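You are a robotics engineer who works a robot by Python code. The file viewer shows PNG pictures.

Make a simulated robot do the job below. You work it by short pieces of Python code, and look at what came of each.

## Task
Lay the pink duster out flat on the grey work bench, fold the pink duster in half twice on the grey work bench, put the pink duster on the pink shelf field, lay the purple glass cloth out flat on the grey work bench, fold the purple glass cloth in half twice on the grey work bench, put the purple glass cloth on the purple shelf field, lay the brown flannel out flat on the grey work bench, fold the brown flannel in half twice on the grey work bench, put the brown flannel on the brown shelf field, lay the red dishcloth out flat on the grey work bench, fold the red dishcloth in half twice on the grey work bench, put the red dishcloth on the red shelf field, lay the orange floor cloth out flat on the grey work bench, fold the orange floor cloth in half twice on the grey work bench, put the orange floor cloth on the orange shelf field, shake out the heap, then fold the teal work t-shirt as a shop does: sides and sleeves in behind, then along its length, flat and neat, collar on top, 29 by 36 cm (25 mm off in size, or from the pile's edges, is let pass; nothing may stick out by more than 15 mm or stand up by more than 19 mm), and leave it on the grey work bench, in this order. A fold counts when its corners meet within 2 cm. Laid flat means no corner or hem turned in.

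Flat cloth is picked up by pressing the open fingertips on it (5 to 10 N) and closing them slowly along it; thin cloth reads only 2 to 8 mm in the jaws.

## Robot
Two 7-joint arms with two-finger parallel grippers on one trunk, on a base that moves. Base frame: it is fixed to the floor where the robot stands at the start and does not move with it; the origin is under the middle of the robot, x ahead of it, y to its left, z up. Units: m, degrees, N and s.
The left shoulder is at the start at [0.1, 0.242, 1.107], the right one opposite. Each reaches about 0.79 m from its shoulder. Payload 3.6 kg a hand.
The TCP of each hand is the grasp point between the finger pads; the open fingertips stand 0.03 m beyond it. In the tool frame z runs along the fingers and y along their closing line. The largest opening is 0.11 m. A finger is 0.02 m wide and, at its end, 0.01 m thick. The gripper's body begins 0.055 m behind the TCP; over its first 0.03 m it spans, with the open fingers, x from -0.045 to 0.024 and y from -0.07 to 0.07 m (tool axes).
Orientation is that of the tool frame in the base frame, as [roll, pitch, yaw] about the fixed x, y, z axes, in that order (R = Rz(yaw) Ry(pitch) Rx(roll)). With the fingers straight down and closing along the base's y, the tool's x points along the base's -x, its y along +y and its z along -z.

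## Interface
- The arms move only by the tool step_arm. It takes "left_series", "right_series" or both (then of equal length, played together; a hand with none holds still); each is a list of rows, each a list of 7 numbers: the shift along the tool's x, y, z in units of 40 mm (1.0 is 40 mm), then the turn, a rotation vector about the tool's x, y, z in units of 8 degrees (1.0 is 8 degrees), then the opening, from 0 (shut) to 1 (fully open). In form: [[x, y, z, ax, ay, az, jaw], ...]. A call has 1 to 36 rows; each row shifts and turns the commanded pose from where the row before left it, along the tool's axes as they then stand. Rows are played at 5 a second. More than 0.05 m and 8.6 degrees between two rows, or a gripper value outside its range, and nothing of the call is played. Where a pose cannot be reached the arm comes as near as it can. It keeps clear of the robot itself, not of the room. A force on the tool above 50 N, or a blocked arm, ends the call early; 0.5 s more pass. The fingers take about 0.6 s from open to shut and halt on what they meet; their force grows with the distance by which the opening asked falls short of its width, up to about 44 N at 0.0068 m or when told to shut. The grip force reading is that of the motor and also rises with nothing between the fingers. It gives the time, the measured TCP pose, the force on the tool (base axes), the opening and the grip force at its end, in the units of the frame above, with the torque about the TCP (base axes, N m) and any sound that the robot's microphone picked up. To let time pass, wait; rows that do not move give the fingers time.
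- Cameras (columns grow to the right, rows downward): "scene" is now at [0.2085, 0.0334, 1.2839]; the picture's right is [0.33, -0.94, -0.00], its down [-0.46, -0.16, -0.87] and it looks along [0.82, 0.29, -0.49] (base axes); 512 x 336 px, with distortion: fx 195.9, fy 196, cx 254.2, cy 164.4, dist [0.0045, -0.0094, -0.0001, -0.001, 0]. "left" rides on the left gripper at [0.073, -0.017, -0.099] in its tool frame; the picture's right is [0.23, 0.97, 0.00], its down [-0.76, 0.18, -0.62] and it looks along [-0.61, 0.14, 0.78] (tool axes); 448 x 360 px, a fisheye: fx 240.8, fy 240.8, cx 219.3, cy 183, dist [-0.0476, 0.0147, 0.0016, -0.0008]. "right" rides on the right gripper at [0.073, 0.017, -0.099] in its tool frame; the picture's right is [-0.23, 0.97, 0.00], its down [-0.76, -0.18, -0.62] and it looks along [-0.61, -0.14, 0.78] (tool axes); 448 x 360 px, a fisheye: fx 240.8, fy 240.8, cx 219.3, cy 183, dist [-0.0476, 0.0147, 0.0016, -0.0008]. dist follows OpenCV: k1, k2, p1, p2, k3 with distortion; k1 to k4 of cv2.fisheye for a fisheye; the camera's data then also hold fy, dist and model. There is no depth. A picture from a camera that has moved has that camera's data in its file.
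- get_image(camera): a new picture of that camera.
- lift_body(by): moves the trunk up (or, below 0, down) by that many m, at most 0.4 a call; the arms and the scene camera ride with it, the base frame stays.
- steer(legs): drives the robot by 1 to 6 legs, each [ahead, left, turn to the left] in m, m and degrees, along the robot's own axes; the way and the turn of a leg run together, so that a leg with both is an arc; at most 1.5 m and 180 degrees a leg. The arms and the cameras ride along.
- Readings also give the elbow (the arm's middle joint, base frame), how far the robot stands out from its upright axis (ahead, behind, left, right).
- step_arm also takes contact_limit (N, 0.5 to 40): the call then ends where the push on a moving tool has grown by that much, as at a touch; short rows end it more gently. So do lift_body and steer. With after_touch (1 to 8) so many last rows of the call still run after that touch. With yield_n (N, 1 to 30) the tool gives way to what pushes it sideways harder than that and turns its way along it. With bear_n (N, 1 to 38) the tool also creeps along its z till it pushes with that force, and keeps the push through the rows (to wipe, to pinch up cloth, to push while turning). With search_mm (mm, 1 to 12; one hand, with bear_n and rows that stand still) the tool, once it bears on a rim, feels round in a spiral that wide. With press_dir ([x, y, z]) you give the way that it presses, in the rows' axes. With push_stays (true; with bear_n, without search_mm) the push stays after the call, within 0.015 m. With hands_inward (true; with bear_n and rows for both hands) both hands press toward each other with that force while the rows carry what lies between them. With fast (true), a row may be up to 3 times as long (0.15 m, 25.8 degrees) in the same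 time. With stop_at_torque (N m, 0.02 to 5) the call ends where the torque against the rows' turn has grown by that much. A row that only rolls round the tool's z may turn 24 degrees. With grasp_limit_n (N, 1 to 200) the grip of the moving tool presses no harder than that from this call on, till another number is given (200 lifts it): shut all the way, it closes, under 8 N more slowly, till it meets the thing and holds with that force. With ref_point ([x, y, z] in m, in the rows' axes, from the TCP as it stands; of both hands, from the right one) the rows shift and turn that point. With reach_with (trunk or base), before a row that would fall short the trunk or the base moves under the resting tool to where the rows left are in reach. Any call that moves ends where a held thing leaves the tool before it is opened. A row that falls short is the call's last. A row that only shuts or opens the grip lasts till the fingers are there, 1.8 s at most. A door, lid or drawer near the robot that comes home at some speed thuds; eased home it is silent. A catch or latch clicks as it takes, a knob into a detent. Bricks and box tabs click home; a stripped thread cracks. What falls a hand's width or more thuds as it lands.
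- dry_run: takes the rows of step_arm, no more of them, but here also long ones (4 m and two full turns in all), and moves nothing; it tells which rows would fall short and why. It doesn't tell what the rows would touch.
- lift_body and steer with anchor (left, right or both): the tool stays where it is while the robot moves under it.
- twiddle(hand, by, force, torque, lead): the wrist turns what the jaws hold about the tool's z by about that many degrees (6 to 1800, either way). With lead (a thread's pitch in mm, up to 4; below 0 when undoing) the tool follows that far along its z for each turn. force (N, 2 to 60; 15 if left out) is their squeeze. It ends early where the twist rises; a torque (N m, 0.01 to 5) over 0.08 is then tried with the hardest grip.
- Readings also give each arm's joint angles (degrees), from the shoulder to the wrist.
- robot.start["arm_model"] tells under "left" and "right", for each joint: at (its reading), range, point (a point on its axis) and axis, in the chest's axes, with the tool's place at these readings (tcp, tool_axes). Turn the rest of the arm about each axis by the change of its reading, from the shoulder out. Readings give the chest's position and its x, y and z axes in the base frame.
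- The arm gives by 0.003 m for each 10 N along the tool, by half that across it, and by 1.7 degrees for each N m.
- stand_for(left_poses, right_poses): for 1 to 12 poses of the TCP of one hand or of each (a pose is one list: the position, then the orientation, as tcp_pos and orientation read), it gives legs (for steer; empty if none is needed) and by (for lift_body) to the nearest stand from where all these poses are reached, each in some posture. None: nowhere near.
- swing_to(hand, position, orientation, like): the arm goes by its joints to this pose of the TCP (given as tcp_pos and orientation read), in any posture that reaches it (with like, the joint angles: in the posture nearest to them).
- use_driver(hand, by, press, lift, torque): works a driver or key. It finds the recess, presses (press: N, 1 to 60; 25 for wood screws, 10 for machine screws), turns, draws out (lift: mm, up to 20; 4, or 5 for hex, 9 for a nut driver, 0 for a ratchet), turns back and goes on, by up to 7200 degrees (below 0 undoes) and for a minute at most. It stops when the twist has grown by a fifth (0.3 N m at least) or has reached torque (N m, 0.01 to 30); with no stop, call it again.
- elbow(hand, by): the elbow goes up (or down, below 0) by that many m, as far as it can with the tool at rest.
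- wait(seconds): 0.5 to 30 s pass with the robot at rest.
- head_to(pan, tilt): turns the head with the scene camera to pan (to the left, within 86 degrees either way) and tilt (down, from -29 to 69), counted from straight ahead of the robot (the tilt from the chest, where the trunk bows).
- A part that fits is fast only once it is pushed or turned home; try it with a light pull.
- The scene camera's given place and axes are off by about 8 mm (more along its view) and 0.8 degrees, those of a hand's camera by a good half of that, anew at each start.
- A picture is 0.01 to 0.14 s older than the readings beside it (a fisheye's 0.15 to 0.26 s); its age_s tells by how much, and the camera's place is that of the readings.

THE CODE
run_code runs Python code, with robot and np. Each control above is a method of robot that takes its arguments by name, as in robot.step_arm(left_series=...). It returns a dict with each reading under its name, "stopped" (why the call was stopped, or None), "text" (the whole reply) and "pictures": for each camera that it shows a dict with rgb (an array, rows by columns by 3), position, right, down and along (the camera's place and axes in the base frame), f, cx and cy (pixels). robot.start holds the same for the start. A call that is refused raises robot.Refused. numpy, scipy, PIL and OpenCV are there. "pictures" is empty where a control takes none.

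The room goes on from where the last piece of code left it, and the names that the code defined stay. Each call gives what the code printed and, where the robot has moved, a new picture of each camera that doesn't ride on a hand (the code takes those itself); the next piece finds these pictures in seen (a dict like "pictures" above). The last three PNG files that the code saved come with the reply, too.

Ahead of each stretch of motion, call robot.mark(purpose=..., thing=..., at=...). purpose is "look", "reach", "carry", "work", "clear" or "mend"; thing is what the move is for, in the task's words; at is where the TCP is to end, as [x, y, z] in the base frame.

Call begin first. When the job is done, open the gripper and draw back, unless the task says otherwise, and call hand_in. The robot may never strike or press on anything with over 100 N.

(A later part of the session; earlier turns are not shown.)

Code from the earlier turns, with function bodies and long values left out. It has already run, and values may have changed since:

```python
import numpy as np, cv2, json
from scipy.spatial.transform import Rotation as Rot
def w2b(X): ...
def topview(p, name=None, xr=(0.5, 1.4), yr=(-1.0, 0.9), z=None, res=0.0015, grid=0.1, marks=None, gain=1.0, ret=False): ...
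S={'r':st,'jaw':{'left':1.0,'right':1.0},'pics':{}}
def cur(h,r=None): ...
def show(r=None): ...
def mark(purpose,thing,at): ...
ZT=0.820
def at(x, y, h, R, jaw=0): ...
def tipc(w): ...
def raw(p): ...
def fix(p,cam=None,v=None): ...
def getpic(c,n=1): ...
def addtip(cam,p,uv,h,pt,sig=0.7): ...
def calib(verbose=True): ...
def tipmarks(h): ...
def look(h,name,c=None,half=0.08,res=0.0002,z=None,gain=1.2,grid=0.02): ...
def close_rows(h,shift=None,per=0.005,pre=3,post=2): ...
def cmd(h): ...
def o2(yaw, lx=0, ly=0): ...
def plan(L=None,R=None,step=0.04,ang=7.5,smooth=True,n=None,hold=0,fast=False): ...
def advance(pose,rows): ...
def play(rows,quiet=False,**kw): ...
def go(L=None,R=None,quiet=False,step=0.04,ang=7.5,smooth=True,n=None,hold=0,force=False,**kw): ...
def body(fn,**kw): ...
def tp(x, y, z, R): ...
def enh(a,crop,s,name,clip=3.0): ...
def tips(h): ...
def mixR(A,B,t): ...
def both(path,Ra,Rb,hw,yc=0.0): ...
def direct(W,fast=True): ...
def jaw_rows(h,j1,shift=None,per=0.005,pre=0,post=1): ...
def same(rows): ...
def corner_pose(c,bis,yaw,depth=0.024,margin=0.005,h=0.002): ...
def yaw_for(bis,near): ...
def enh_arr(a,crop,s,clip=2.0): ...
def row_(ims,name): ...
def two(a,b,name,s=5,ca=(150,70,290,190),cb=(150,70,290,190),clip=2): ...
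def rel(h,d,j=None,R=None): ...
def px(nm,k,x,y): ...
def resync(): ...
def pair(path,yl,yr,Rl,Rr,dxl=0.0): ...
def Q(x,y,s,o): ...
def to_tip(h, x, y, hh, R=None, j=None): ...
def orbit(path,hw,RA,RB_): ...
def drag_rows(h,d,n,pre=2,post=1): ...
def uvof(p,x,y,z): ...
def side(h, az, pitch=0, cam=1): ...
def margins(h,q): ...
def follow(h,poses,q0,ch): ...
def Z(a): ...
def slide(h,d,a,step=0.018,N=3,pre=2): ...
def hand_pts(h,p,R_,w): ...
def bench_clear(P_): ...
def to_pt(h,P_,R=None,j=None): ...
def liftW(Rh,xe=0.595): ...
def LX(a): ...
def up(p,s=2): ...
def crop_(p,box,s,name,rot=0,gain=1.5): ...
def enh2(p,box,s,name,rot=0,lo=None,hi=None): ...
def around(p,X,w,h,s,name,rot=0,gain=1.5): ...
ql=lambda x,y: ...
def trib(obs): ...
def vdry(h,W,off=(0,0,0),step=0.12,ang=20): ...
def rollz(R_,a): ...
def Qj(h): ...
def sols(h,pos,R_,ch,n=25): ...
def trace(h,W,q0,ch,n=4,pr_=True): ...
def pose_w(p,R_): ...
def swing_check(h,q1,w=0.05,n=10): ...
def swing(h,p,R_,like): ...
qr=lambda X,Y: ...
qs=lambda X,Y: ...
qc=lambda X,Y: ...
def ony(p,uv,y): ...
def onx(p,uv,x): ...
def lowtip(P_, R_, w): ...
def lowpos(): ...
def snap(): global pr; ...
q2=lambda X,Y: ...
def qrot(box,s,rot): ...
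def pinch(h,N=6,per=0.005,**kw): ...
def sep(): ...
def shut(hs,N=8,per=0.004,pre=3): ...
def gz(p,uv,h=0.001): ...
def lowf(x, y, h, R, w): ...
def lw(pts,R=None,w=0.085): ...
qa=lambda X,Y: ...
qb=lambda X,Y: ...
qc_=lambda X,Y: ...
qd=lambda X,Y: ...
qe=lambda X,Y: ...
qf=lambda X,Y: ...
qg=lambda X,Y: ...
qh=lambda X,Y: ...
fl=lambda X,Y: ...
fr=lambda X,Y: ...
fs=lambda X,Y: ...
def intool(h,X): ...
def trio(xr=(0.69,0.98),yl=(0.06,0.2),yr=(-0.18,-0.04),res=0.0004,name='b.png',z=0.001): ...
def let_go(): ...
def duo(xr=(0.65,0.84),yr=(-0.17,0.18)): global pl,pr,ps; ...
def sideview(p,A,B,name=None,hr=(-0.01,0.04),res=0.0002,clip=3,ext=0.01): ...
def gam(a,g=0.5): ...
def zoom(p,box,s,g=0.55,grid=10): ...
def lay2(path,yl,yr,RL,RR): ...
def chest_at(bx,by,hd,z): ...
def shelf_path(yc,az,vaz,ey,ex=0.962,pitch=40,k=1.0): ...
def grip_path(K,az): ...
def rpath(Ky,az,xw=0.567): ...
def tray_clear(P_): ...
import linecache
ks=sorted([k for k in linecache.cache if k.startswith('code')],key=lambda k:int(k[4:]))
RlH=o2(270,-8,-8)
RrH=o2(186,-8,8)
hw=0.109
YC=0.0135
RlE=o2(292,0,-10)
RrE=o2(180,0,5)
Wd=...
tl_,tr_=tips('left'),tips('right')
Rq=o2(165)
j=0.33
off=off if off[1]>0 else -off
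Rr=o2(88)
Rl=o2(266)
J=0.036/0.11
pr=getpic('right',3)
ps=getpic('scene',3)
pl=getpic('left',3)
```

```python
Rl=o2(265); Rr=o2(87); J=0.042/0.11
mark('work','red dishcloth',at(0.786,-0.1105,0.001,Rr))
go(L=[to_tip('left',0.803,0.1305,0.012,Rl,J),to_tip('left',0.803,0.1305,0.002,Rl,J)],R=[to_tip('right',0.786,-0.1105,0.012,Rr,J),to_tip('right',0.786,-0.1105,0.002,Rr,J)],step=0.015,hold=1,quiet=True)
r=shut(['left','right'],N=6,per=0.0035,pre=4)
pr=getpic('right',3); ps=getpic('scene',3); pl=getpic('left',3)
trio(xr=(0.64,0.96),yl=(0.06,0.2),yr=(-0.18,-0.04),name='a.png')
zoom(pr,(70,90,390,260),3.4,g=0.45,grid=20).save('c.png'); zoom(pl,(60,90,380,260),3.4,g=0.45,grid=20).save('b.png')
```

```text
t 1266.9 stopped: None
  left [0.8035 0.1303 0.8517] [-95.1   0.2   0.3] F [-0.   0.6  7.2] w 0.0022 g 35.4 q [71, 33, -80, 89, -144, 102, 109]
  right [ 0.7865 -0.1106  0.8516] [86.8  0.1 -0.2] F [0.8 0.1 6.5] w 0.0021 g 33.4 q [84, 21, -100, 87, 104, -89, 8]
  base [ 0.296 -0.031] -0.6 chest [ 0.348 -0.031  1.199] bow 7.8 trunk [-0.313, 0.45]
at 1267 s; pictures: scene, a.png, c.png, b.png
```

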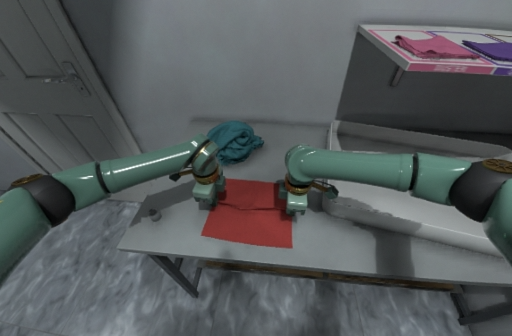

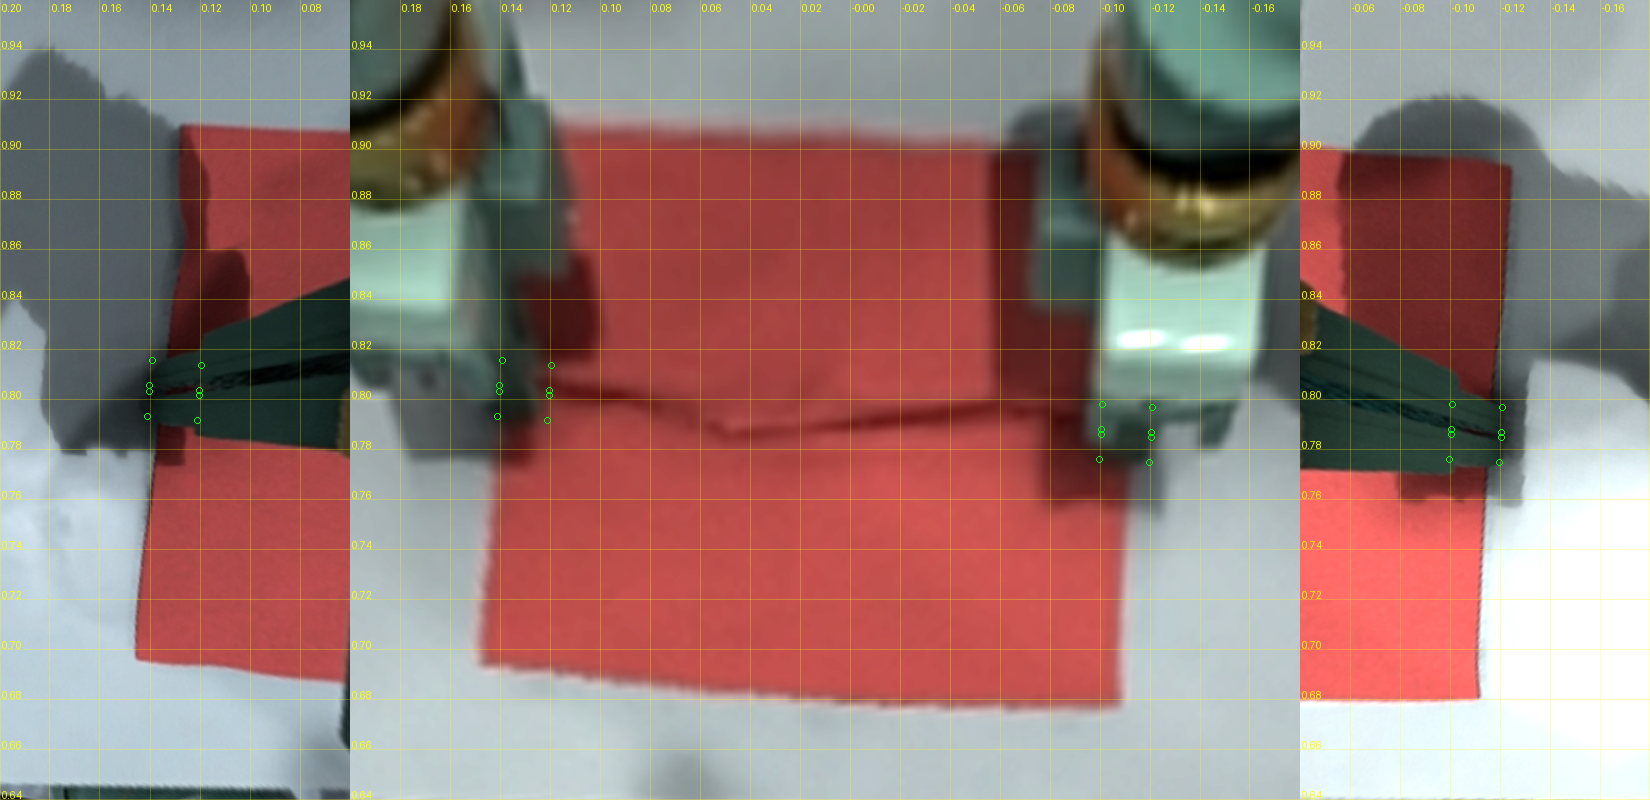

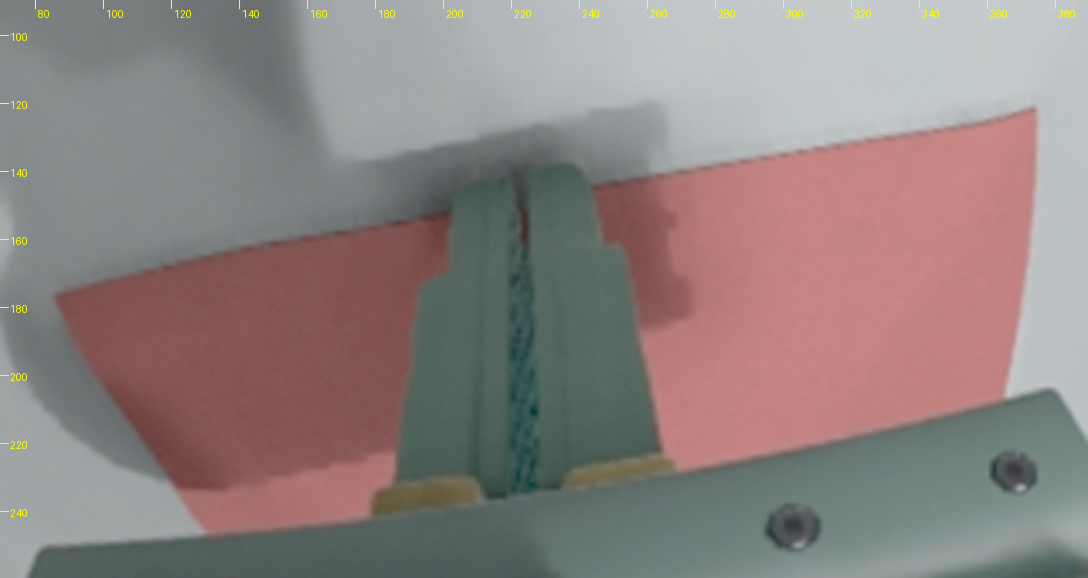

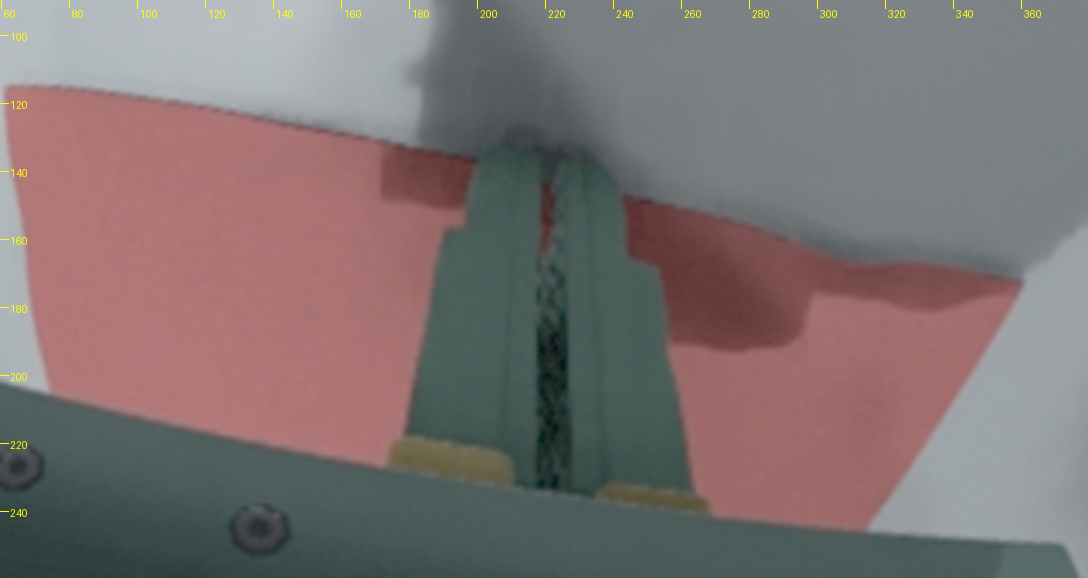

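```python
S['cmd']={}
tl,tr=tips('left'),tips('right'); c=(tl+tr)/2; hw=np.linalg.norm(tl-tr)/2; phi=np.degrees(np.arctan2(*(tl-tr)[1::-1])); print(c,hw,phi)
RA=Z(-phi)@cur('left')[1]; RB_=Z(-phi)@cur('right')[1]
mark('work','red dishcloth',(0.60,0.13,0.95))
hw2=hw+0.001
P=orbit([(c[0],c[1],0.025,phi,0),(c[0]-0.004,c[1],0.075,phi+1,0),(0.78,0.008,0.125,phi+2,-1),(0.74,0.005,0.147,89,-4),(0.67,0.002,0.15,90,-11),(0.61,0.0,0.135,90,-16),(0.588,0.0,0.105,90,-18),(0.586,0.0,0.075,90,-19)],hw2,RA,RB_)
r=go(**P,step=0.028,hold=2)
ps=getpic('scene',3); pl=getpic('left',2); pr=getpic('right',2)
crop_(ps,(130,160,380,336),4,'a.png',gain=1.5)
row_([zoom(pl,(100,40,340,240),3,0.6,grid=20),zoom(pr,(100,40,340,240),3,0.6,grid=20)],'b.png')
```

```text
[0.79513152 0.00980201 0.82165041] 0.12065437570341418 85.93096916148782
t 1270.5 stopped: None
  left [0.5933 0.123  0.9187] [-90.9   0.3 -18.8] F [ 0.1 -0.2  0. ] w 0.0021 g 35.0 q [68, 43, -78, 128, -136, 122, 131]
  right [ 0.5949 -0.1209  0.92  ] [90.8  0.2 19.1] F [ 0.4 -0.5 -0.3] w 0.0021 g 33.6 q [93, 29, -104, 122, 124, -93, 27]
  base [ 0.296 -0.031] -0.6 chest [ 0.348 -0.031  1.201] bow 7.8 trunk [-0.313, 0.45]
at 1271 s; pictures: scene, a.png, b.png
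```

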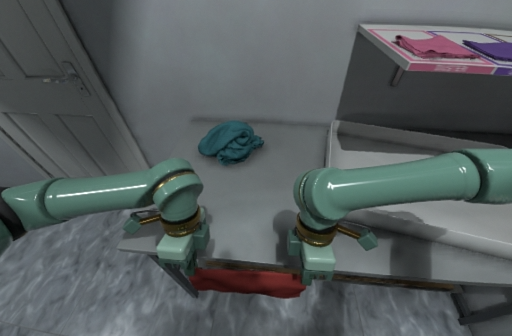

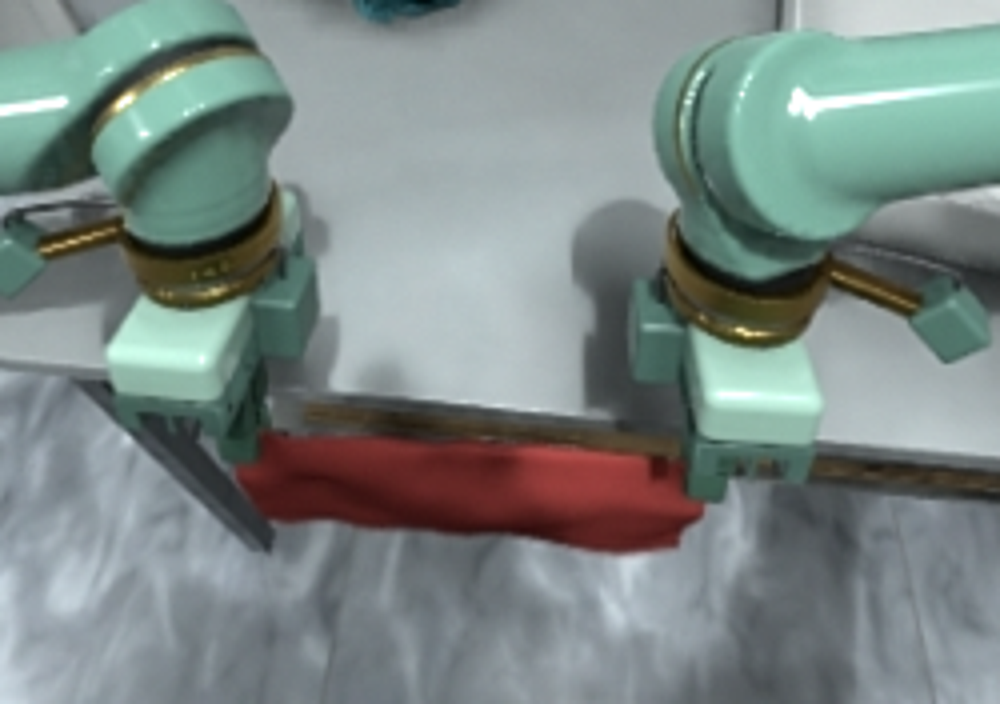

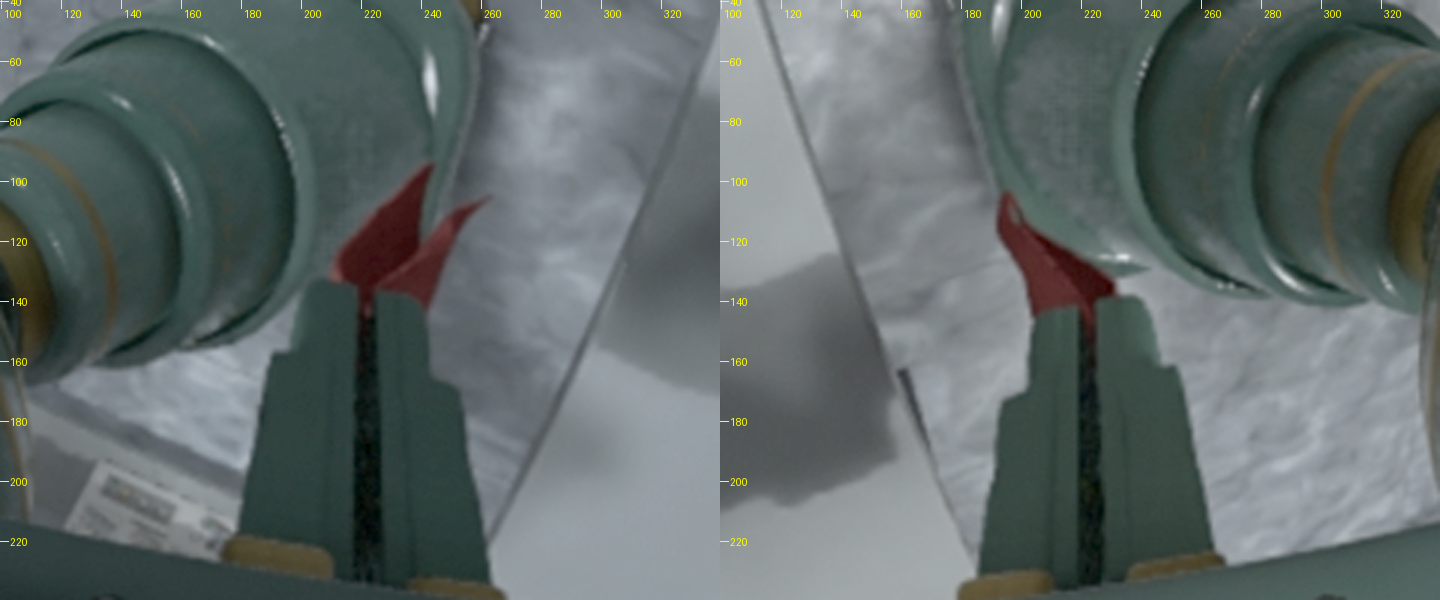

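```python
mark('work','red dishcloth',(0.79,0.125,0.86))
P=orbit([(0.60,0,0.052,90,-22),(0.635,0,0.038,90,-26),(0.685,0,0.027,90,-30),(0.74,0,0.018,90,-38),(0.782,0,0.011,90,-38)],hw2+0.002,RA,RB_)
r=go(**P,step=0.022,hold=1)
ps=getpic('scene',4); pl=getpic('left',3); pr=getpic('right',3)
topview(ps,'a.png',xr=(0.62,0.88),yr=(-0.2,0.2),res=0.0004,grid=0.02,gain=1.4,marks=np.r_[tipmarks('left'),tipmarks('right')])
row_([zoom(pl,(70,40,320,240),3,0.6,grid=20),zoom(pr,(120,40,370,240),3,0.6,grid=20)],'b.png')
```

```text
t 1274.2 stopped: None
  left [0.801  0.1237 0.8512] [-90.8   0.7 -37.8] F [ 0.7  0.4 -0.8] w 0.0021 g 34.6 q [80, 10, -96, 37, -122, 131, 70]
  right [ 0.8002 -0.125   0.851 ] [90.9  0.6 38. ] F [-0.3 -0.2  0.8] w 0.0022 g 34.2 q [78, -8, -89, 14, 147, -137, -17]
  base [ 0.296 -0.031] -0.6 chest [ 0.348 -0.031  1.201] bow 7.8 trunk [-0.313, 0.45]
at 1274 s; pictures: scene, a.png, b.png
```

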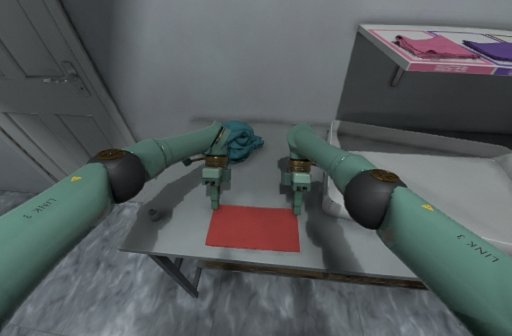

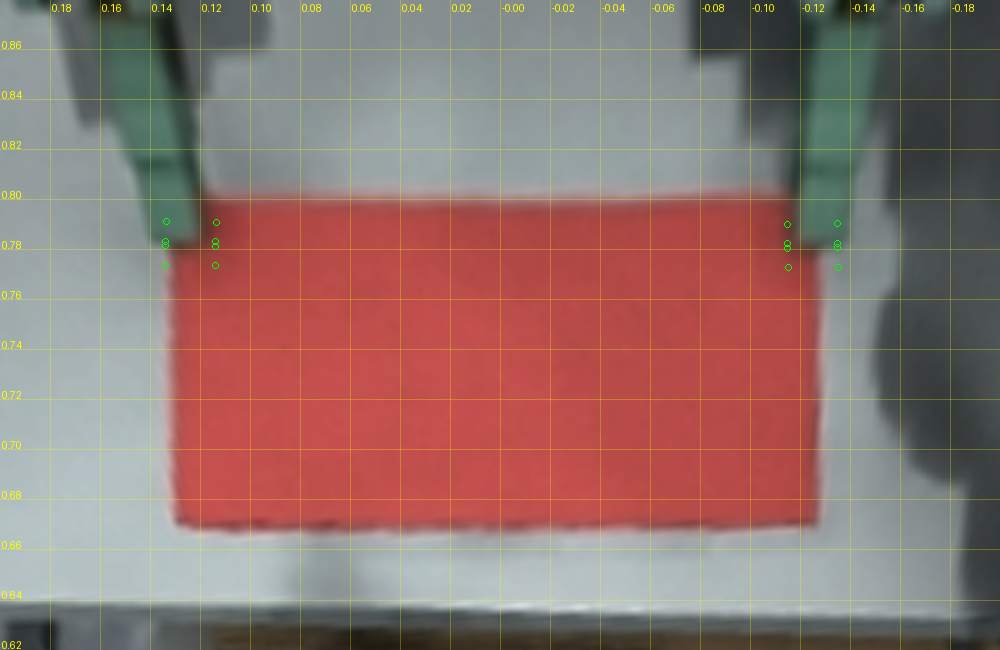

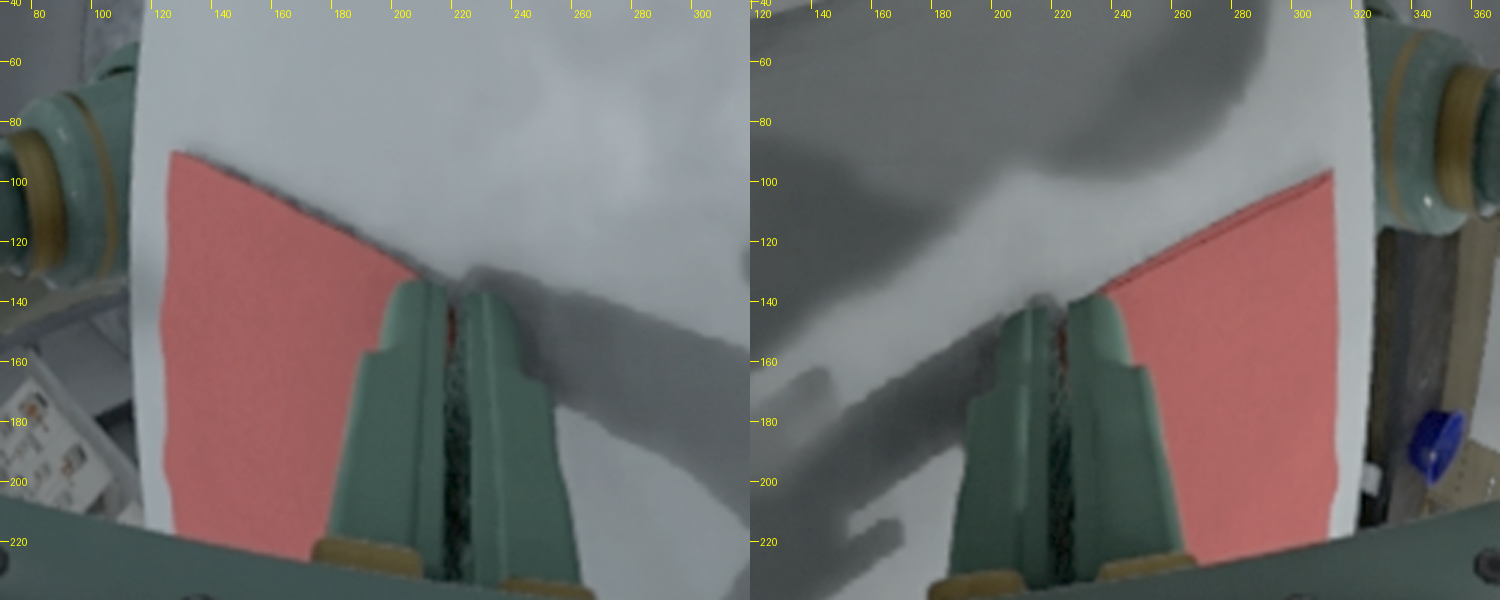

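```python
mark('clear','red dishcloth',(0.77,0.17,0.88))
go(L=[rel('left',(0.001,-0.0005,0.003),0.115)],R=[rel('right',(0.001,0.0005,0.003),0.115)],hold=1,quiet=True)
A=Rot.from_rotvec(np.radians([0,-14,0])).as_matrix()
RL1=cmd('left')[1]; RR1=cmd('right')[1]
go(L=[rel('left',(0.001,0.016,0.001)),rel('left',(-0.002,0.03,0.005)),rel('left',(-0.025,0.04,0.04),R=A@RL1,j=0.4)],R=[rel('right',(0.001,-0.016,0.001)),rel('right',(-0.002,-0.03,0.005)),rel('right',(-0.03,-0.04,0.035),R=A@RR1,j=0.4)],step=0.014,hold=1)
ps=getpic('scene',6); pl=getpic('left',4); pr=getpic('right',6)
trio(xr=(0.64,0.84),yl=(0.06,0.18),yr=(-0.17,-0.05),res=0.00035,name='a.png')
row_([zoom(pl,(70,60,330,260),3,0.6,grid=20),zoom(pr,(130,60,370,260),3,0.55,grid=20)],'b.png')
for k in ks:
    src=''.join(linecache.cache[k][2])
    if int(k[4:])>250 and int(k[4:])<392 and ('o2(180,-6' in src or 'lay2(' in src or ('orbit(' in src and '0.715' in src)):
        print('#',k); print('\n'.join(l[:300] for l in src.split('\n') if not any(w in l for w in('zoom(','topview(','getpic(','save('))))
```

```text
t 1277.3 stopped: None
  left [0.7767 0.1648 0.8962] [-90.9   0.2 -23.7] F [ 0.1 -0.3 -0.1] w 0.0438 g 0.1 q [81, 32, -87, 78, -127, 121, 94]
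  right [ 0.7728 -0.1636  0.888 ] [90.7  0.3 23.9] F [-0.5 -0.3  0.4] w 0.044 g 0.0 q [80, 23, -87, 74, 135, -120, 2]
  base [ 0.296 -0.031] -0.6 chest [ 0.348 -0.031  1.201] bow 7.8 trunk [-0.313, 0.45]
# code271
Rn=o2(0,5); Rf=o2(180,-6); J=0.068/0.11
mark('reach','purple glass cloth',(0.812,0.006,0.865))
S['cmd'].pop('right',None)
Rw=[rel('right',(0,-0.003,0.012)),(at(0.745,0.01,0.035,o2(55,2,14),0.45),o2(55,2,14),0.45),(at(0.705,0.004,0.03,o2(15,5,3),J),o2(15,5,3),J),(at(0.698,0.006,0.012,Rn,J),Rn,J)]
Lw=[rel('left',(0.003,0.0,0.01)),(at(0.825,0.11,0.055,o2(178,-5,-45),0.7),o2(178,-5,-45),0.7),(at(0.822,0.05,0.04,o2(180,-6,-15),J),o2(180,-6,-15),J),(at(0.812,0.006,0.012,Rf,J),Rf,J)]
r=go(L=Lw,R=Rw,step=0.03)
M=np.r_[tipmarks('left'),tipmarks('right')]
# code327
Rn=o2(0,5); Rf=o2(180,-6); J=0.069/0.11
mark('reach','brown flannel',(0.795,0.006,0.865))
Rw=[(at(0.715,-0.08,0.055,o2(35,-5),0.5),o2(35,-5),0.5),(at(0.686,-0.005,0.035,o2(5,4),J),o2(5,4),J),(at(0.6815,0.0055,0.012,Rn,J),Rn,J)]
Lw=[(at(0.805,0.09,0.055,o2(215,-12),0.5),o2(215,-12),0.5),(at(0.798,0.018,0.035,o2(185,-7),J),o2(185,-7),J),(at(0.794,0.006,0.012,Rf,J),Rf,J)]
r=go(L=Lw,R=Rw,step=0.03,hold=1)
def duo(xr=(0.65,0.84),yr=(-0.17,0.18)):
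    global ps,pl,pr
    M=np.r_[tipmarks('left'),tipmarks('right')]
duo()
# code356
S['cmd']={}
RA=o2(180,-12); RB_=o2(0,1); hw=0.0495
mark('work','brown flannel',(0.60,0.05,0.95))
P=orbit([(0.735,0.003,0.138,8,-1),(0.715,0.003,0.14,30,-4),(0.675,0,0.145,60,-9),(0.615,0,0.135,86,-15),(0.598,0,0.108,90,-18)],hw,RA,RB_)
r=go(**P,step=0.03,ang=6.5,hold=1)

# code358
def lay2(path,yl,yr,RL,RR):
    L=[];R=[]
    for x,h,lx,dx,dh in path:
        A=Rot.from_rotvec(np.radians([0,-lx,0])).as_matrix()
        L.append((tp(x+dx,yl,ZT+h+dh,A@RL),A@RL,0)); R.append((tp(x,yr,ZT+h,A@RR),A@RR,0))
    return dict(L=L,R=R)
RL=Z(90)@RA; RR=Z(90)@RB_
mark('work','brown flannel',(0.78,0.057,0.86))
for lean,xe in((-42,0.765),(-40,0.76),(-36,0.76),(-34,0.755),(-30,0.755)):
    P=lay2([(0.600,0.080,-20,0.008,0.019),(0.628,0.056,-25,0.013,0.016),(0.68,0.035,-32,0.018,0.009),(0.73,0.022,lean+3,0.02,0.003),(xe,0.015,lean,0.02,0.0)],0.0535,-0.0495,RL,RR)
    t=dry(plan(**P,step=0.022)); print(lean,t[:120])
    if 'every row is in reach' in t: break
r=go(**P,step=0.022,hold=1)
at 1277 s; pictures: scene, a.png, b.png
```

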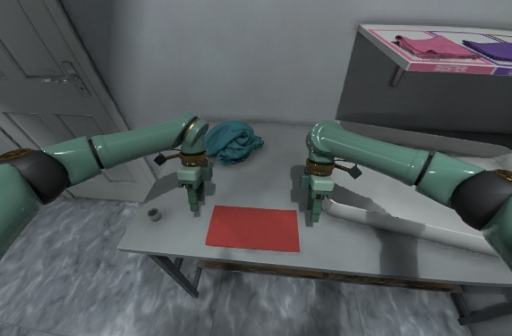

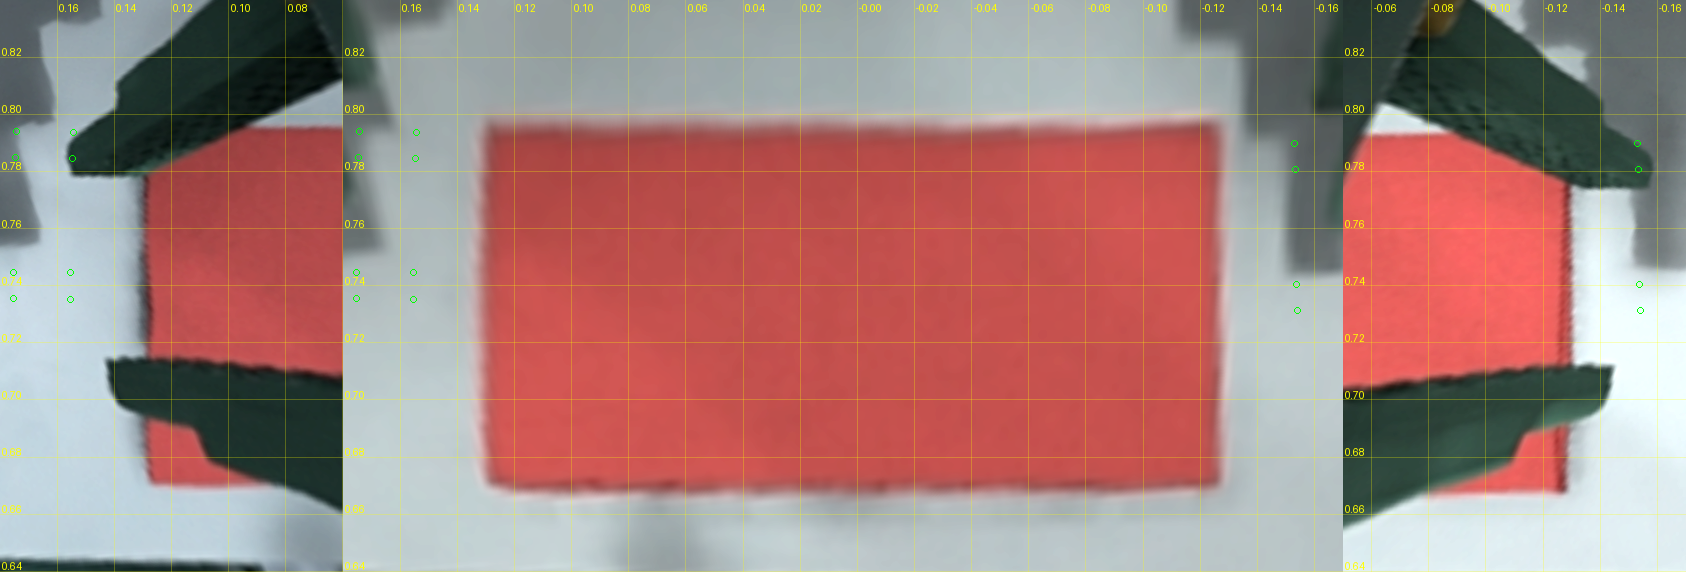

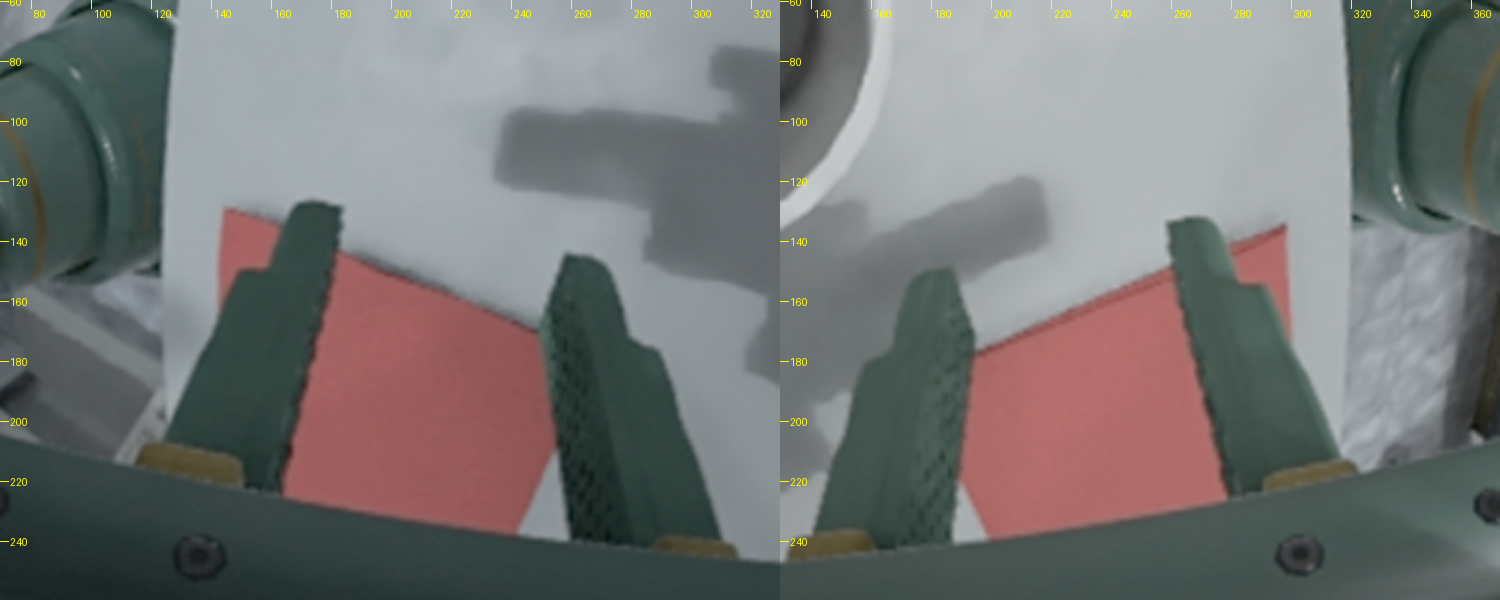

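```python
Rn=o2(0,5); Rf=o2(180,-6); J=0.045/0.11
mark('reach','red dishcloth',(0.79,0.0,0.865))
Rw=[(at(0.715,-0.085,0.05,o2(40,-5),J),o2(40,-5),J),(at(0.680,-0.01,0.033,o2(5,4),J),o2(5,4),J),(at(0.675,0.0,0.012,Rn,J),Rn,J)]
Lw=[(at(0.79,0.09,0.052,o2(220,-12),J),o2(220,-12),J),(at(0.792,0.012,0.033,o2(185,-7),J),o2(185,-7),J),(at(0.789,0.0,0.012,Rf,J),Rf,J)]
r=go(L=Lw,R=Rw,step=0.03,hold=1)
duo(xr=(0.645,0.82),yr=(-0.15,0.15)); print(tips('left'),tips('right'))
```

```text
t 1280.7 stopped: None
  left [ 7.882e-01 -4.000e-04  8.598e-01] [179.8   6.3   0. ] F [-0.8 -0.1  0.2] w 0.0446 g 0.0 q [82, 12, -94, 76, -128, 98, 35]
  right [ 6.729e-01 -7.000e-04  8.591e-01] [ 0.2  4.5 -0.3] F [-0.   0.9  0.5] w 0.044 g 0.2 q [87, 6, -107, 102, 98, -91, 127]
  base [ 0.296 -0.031] -0.6 chest [ 0.349 -0.031  1.2  ] bow 7.9 trunk [-0.313, 0.45]
[ 7.84876954e-01 -4.19203264e-04  8.29981171e-01] [ 0.6752683  -0.00084347  0.82919289]
at 1281 s; pictures: scene, a.png
```

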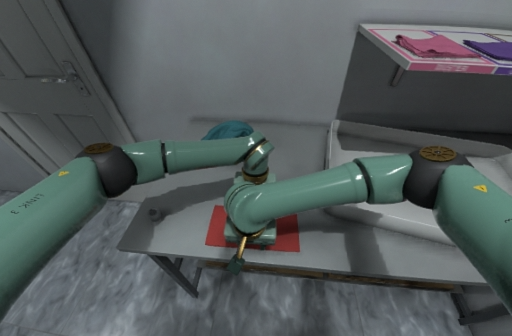

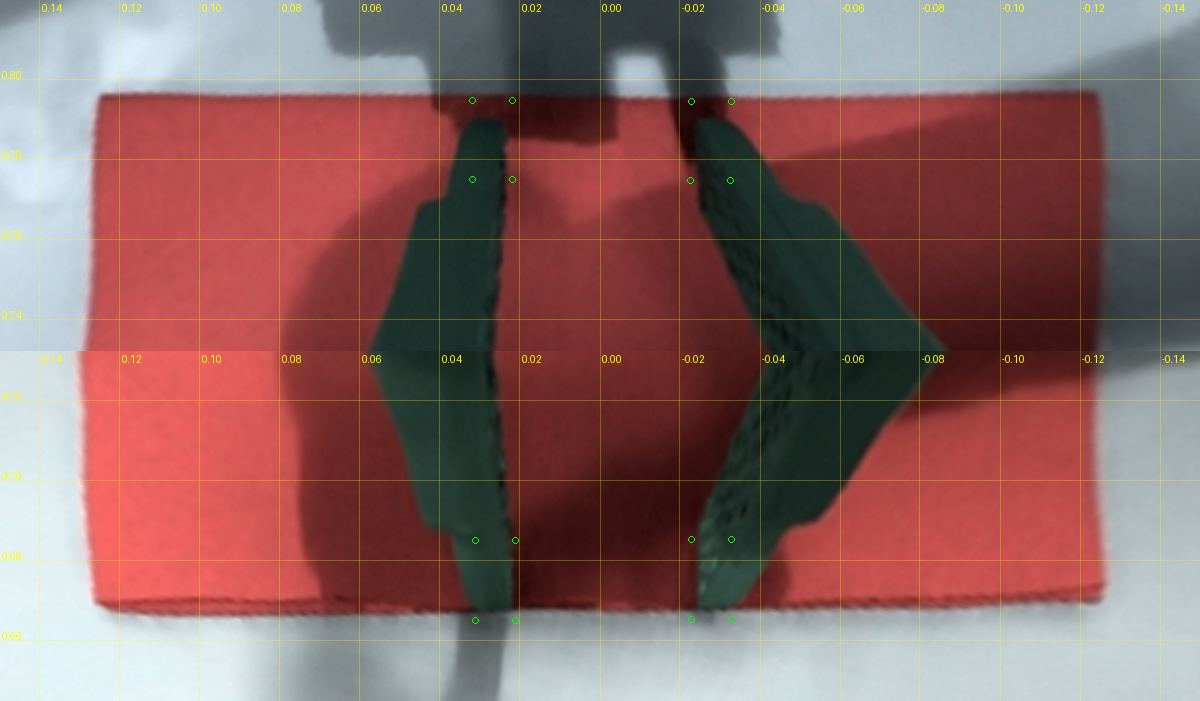

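```python
mark('work','red dishcloth',at(0.672,0,0.003,Rn))
go(L=[to_tip('left',0.789,0.0,0.0035,Rf,J)],R=[to_tip('right',0.6715,0.0,0.0035,Rn,J)],step=0.01,hold=1,quiet=True)
r=shut(['left','right'],N=7,per=0.003,pre=4)
duo(xr=(0.645,0.82),yr=(-0.15,0.15))
row_([zoom(pl,(120,100,320,240),3.5,0.5,grid=20),zoom(pr,(120,100,320,240),3.5,0.5,grid=20)],'b.png')
```

```text
t 1288.9 stopped: None
  left [7.932e-01 4.000e-04 8.510e-01] [-179.7    5.8   -0. ] F [-1.3 -0.3  8.3] w 0.0023 g 43.6 q [81, 12, -94, 74, -128, 97, 34]
  right [ 6.669e-01 -4.000e-04  8.516e-01] [-0.1  4.9 -0.3] F [ 0.2 -0.1  7. ] w 0.0022 g 38.2 q [86, 5, -108, 102, 96, -90, 128]
  base [ 0.296 -0.031] -0.6 chest [ 0.348 -0.03   1.198] bow 7.8 trunk [-0.313, 0.45]
at 1289 s; pictures: scene, a.png, b.png
```

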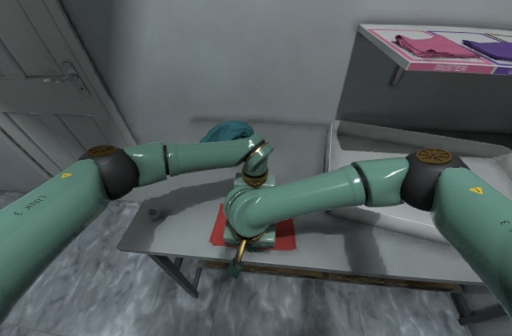

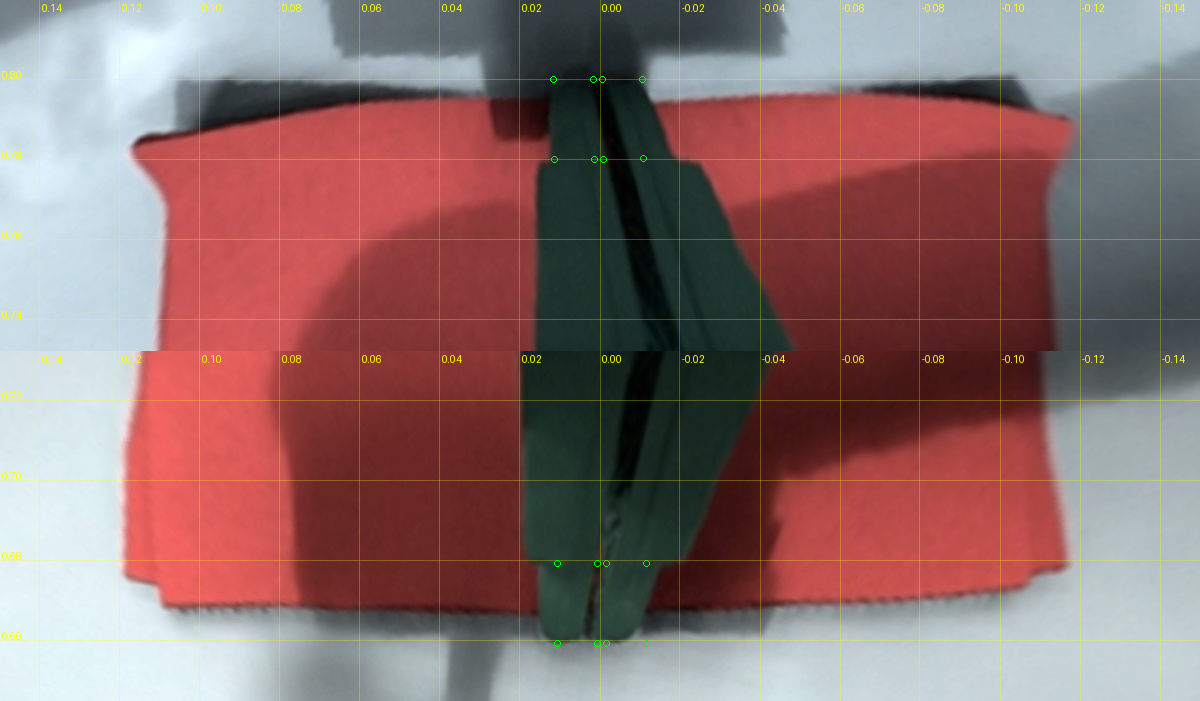

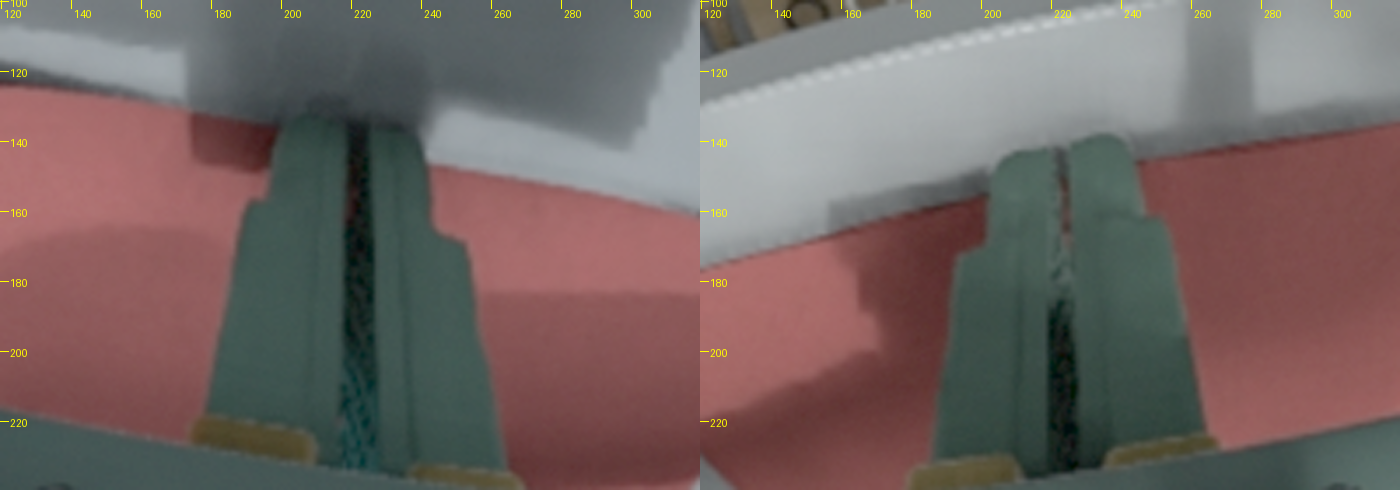

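```python
S['cmd']={}
mark('work','red dishcloth',(0.79,0.0,ZT+0.14))
tl,tr=tips('left'),tips('right'); print(tl,tr)
Rf2=o2(180,-14)
go(L=[rel('left',(0,0,0.03)),to_pt('left',[tl[0]-0.001,tl[1],ZT+0.112],Rf2,0)],R=[rel('right',(0,0,0.028)),to_pt('right',[tr[0]+0.002,tr[1],ZT+0.102],Rn,0)],step=0.015,hold=2)
pr=getpic('right',5); pl=getpic('left',4); ps=getpic('scene',4)
zoom(pr,(120,40,340,240),4.5,0.45,grid=10).save('a.png'); zoom(pl,(120,40,340,240),4.5,0.5,grid=10).save('b.png'); zoom(ps,(200,190,310,260),9,0.55,grid=10).save('c.png')
```

```text
[7.90178060e-01 3.84635321e-04 8.21153579e-01] [ 6.69422794e-01 -5.62877737e-04  8.21710051e-01]
t 1291.3 stopped: None
  left [ 7.972e-01 -8.000e-04  9.603e-01] [179.7  14.2   0. ] F [-0.4  0.   0. ] w 0.0023 g 43.8 q [94, 11, -93, 72, -117, 112, 24]
  right [ 0.67   -0.0021  0.9493] [0.2 4.9 0.3] F [ 0.3 -0.5  0.2] w 0.0022 g 38.4 q [99, 7, -102, 108, 111, -95, 130]
  base [ 0.296 -0.031] -0.6 chest [ 0.348 -0.031  1.2  ] bow 7.9 trunk [-0.313, 0.45]
at 1291 s; pictures: scene, a.png, b.png, c.png
```

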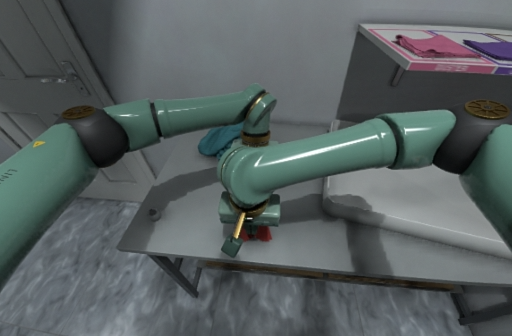

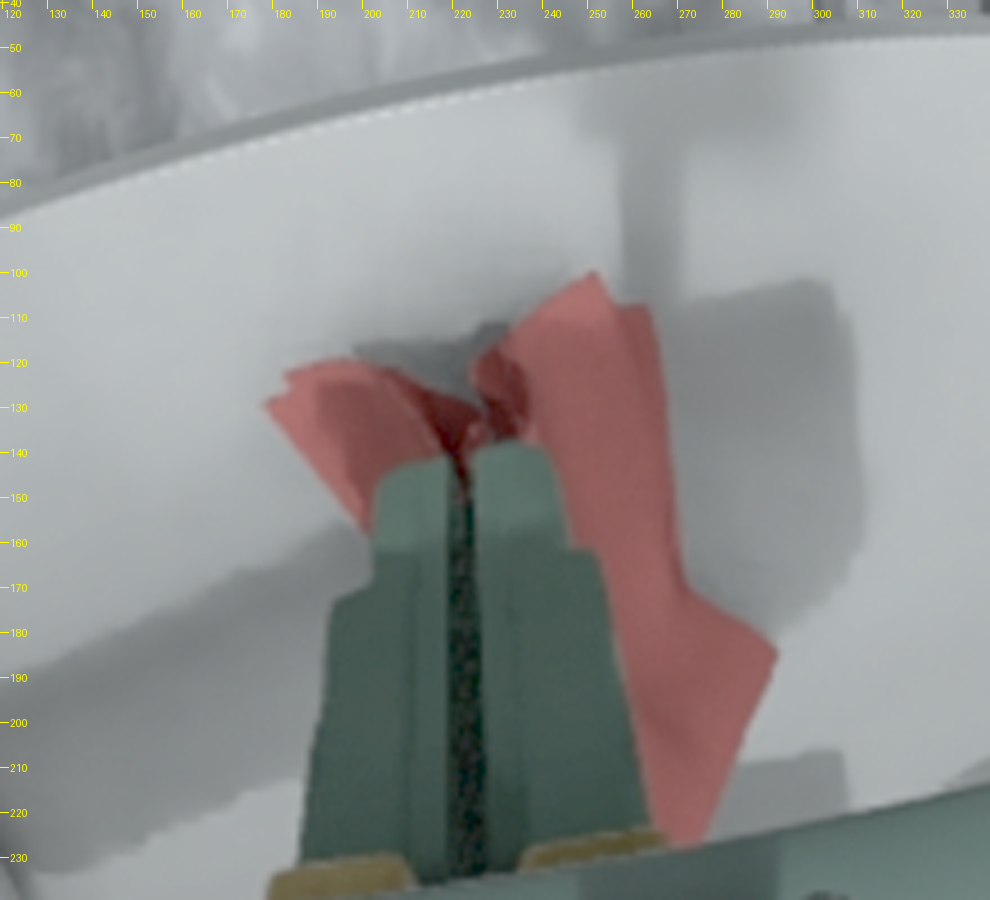

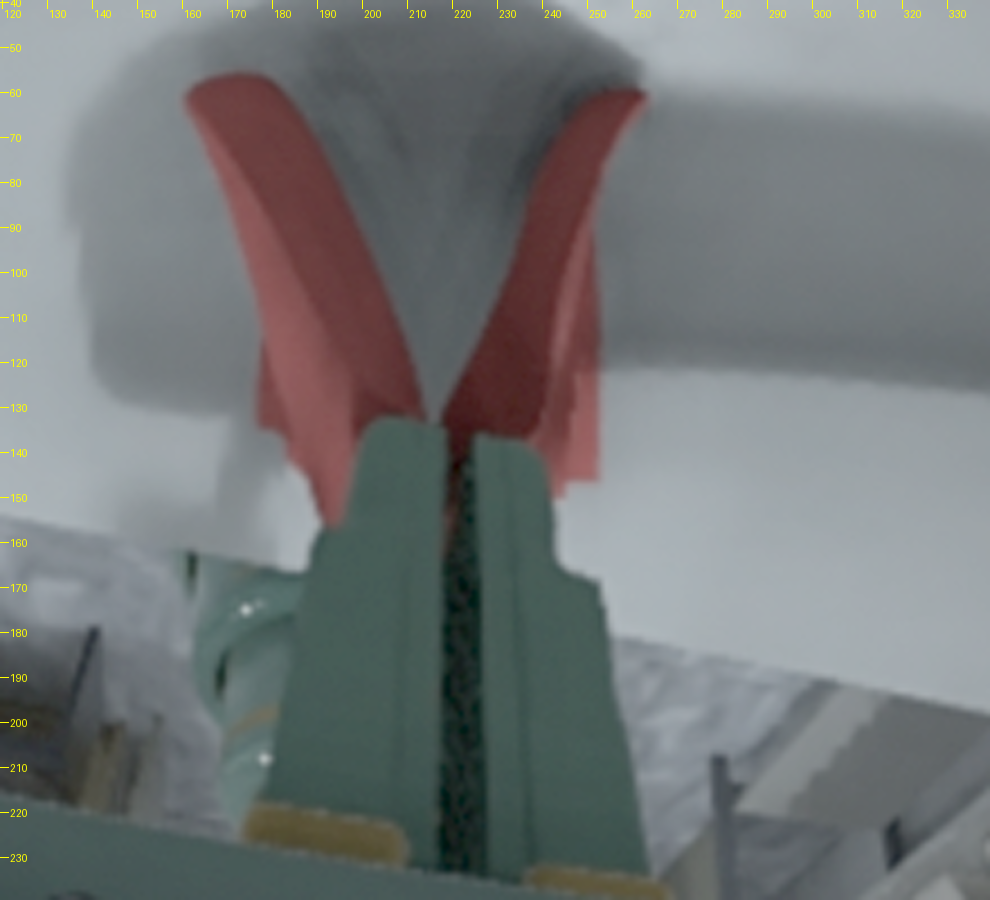

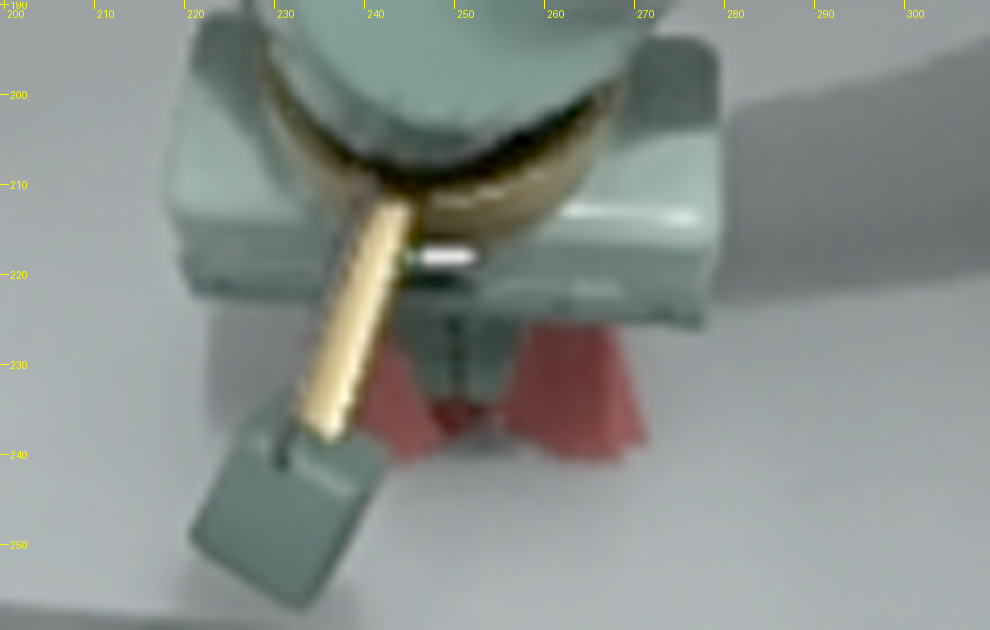

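```python
mark('mend','red dishcloth',(0.675,0.0,ZT+0.115))
go(R=[rel('right',(0,0,-0.004),0.36)],n=4,hold=2)
pr=getpic('right',6); pl=getpic('left',4); ps=getpic('scene',6)
zoom(pr,(150,70,300,210),7,0.45,grid=10).save('a.png'); zoom(pl,(120,40,340,240),4.5,0.5,grid=10).save('b.png'); zoom(ps,(225,210,285,255),16,0.55,grid=10).save('c.png'); print(tips('right'),w2b(pr['position']),w2b(ps['position']))
```

```text
t 1292.8 stopped: None
  left [ 7.972e-01 -8.000e-04  9.600e-01] [179.7  14.2   0. ] F [ 0.4 -0.2  0.3] w 0.0023 g 43.8 q [94, 11, -93, 72, -117, 112, 24]
  right [ 6.713e-01 -6.000e-04  9.463e-01] [0.3 4.7 0.1] F [0.2 0.4 0.5] w 0.039 g 0.1 q [99, 7, -102, 108, 111, -94, 130]
  base [ 0.296 -0.031] -0.6 chest [ 0.348 -0.031  1.2  ] bow 7.9 trunk [-0.313, 0.45]
[ 6.73733751e-01 -5.48363003e-04  9.16400924e-01] [0.58596819 0.01391291 1.03680944] [ 0.45950194 -0.02526716  1.35211229]
at 1293 s; pictures: scene, a.png, b.png, c.png
```

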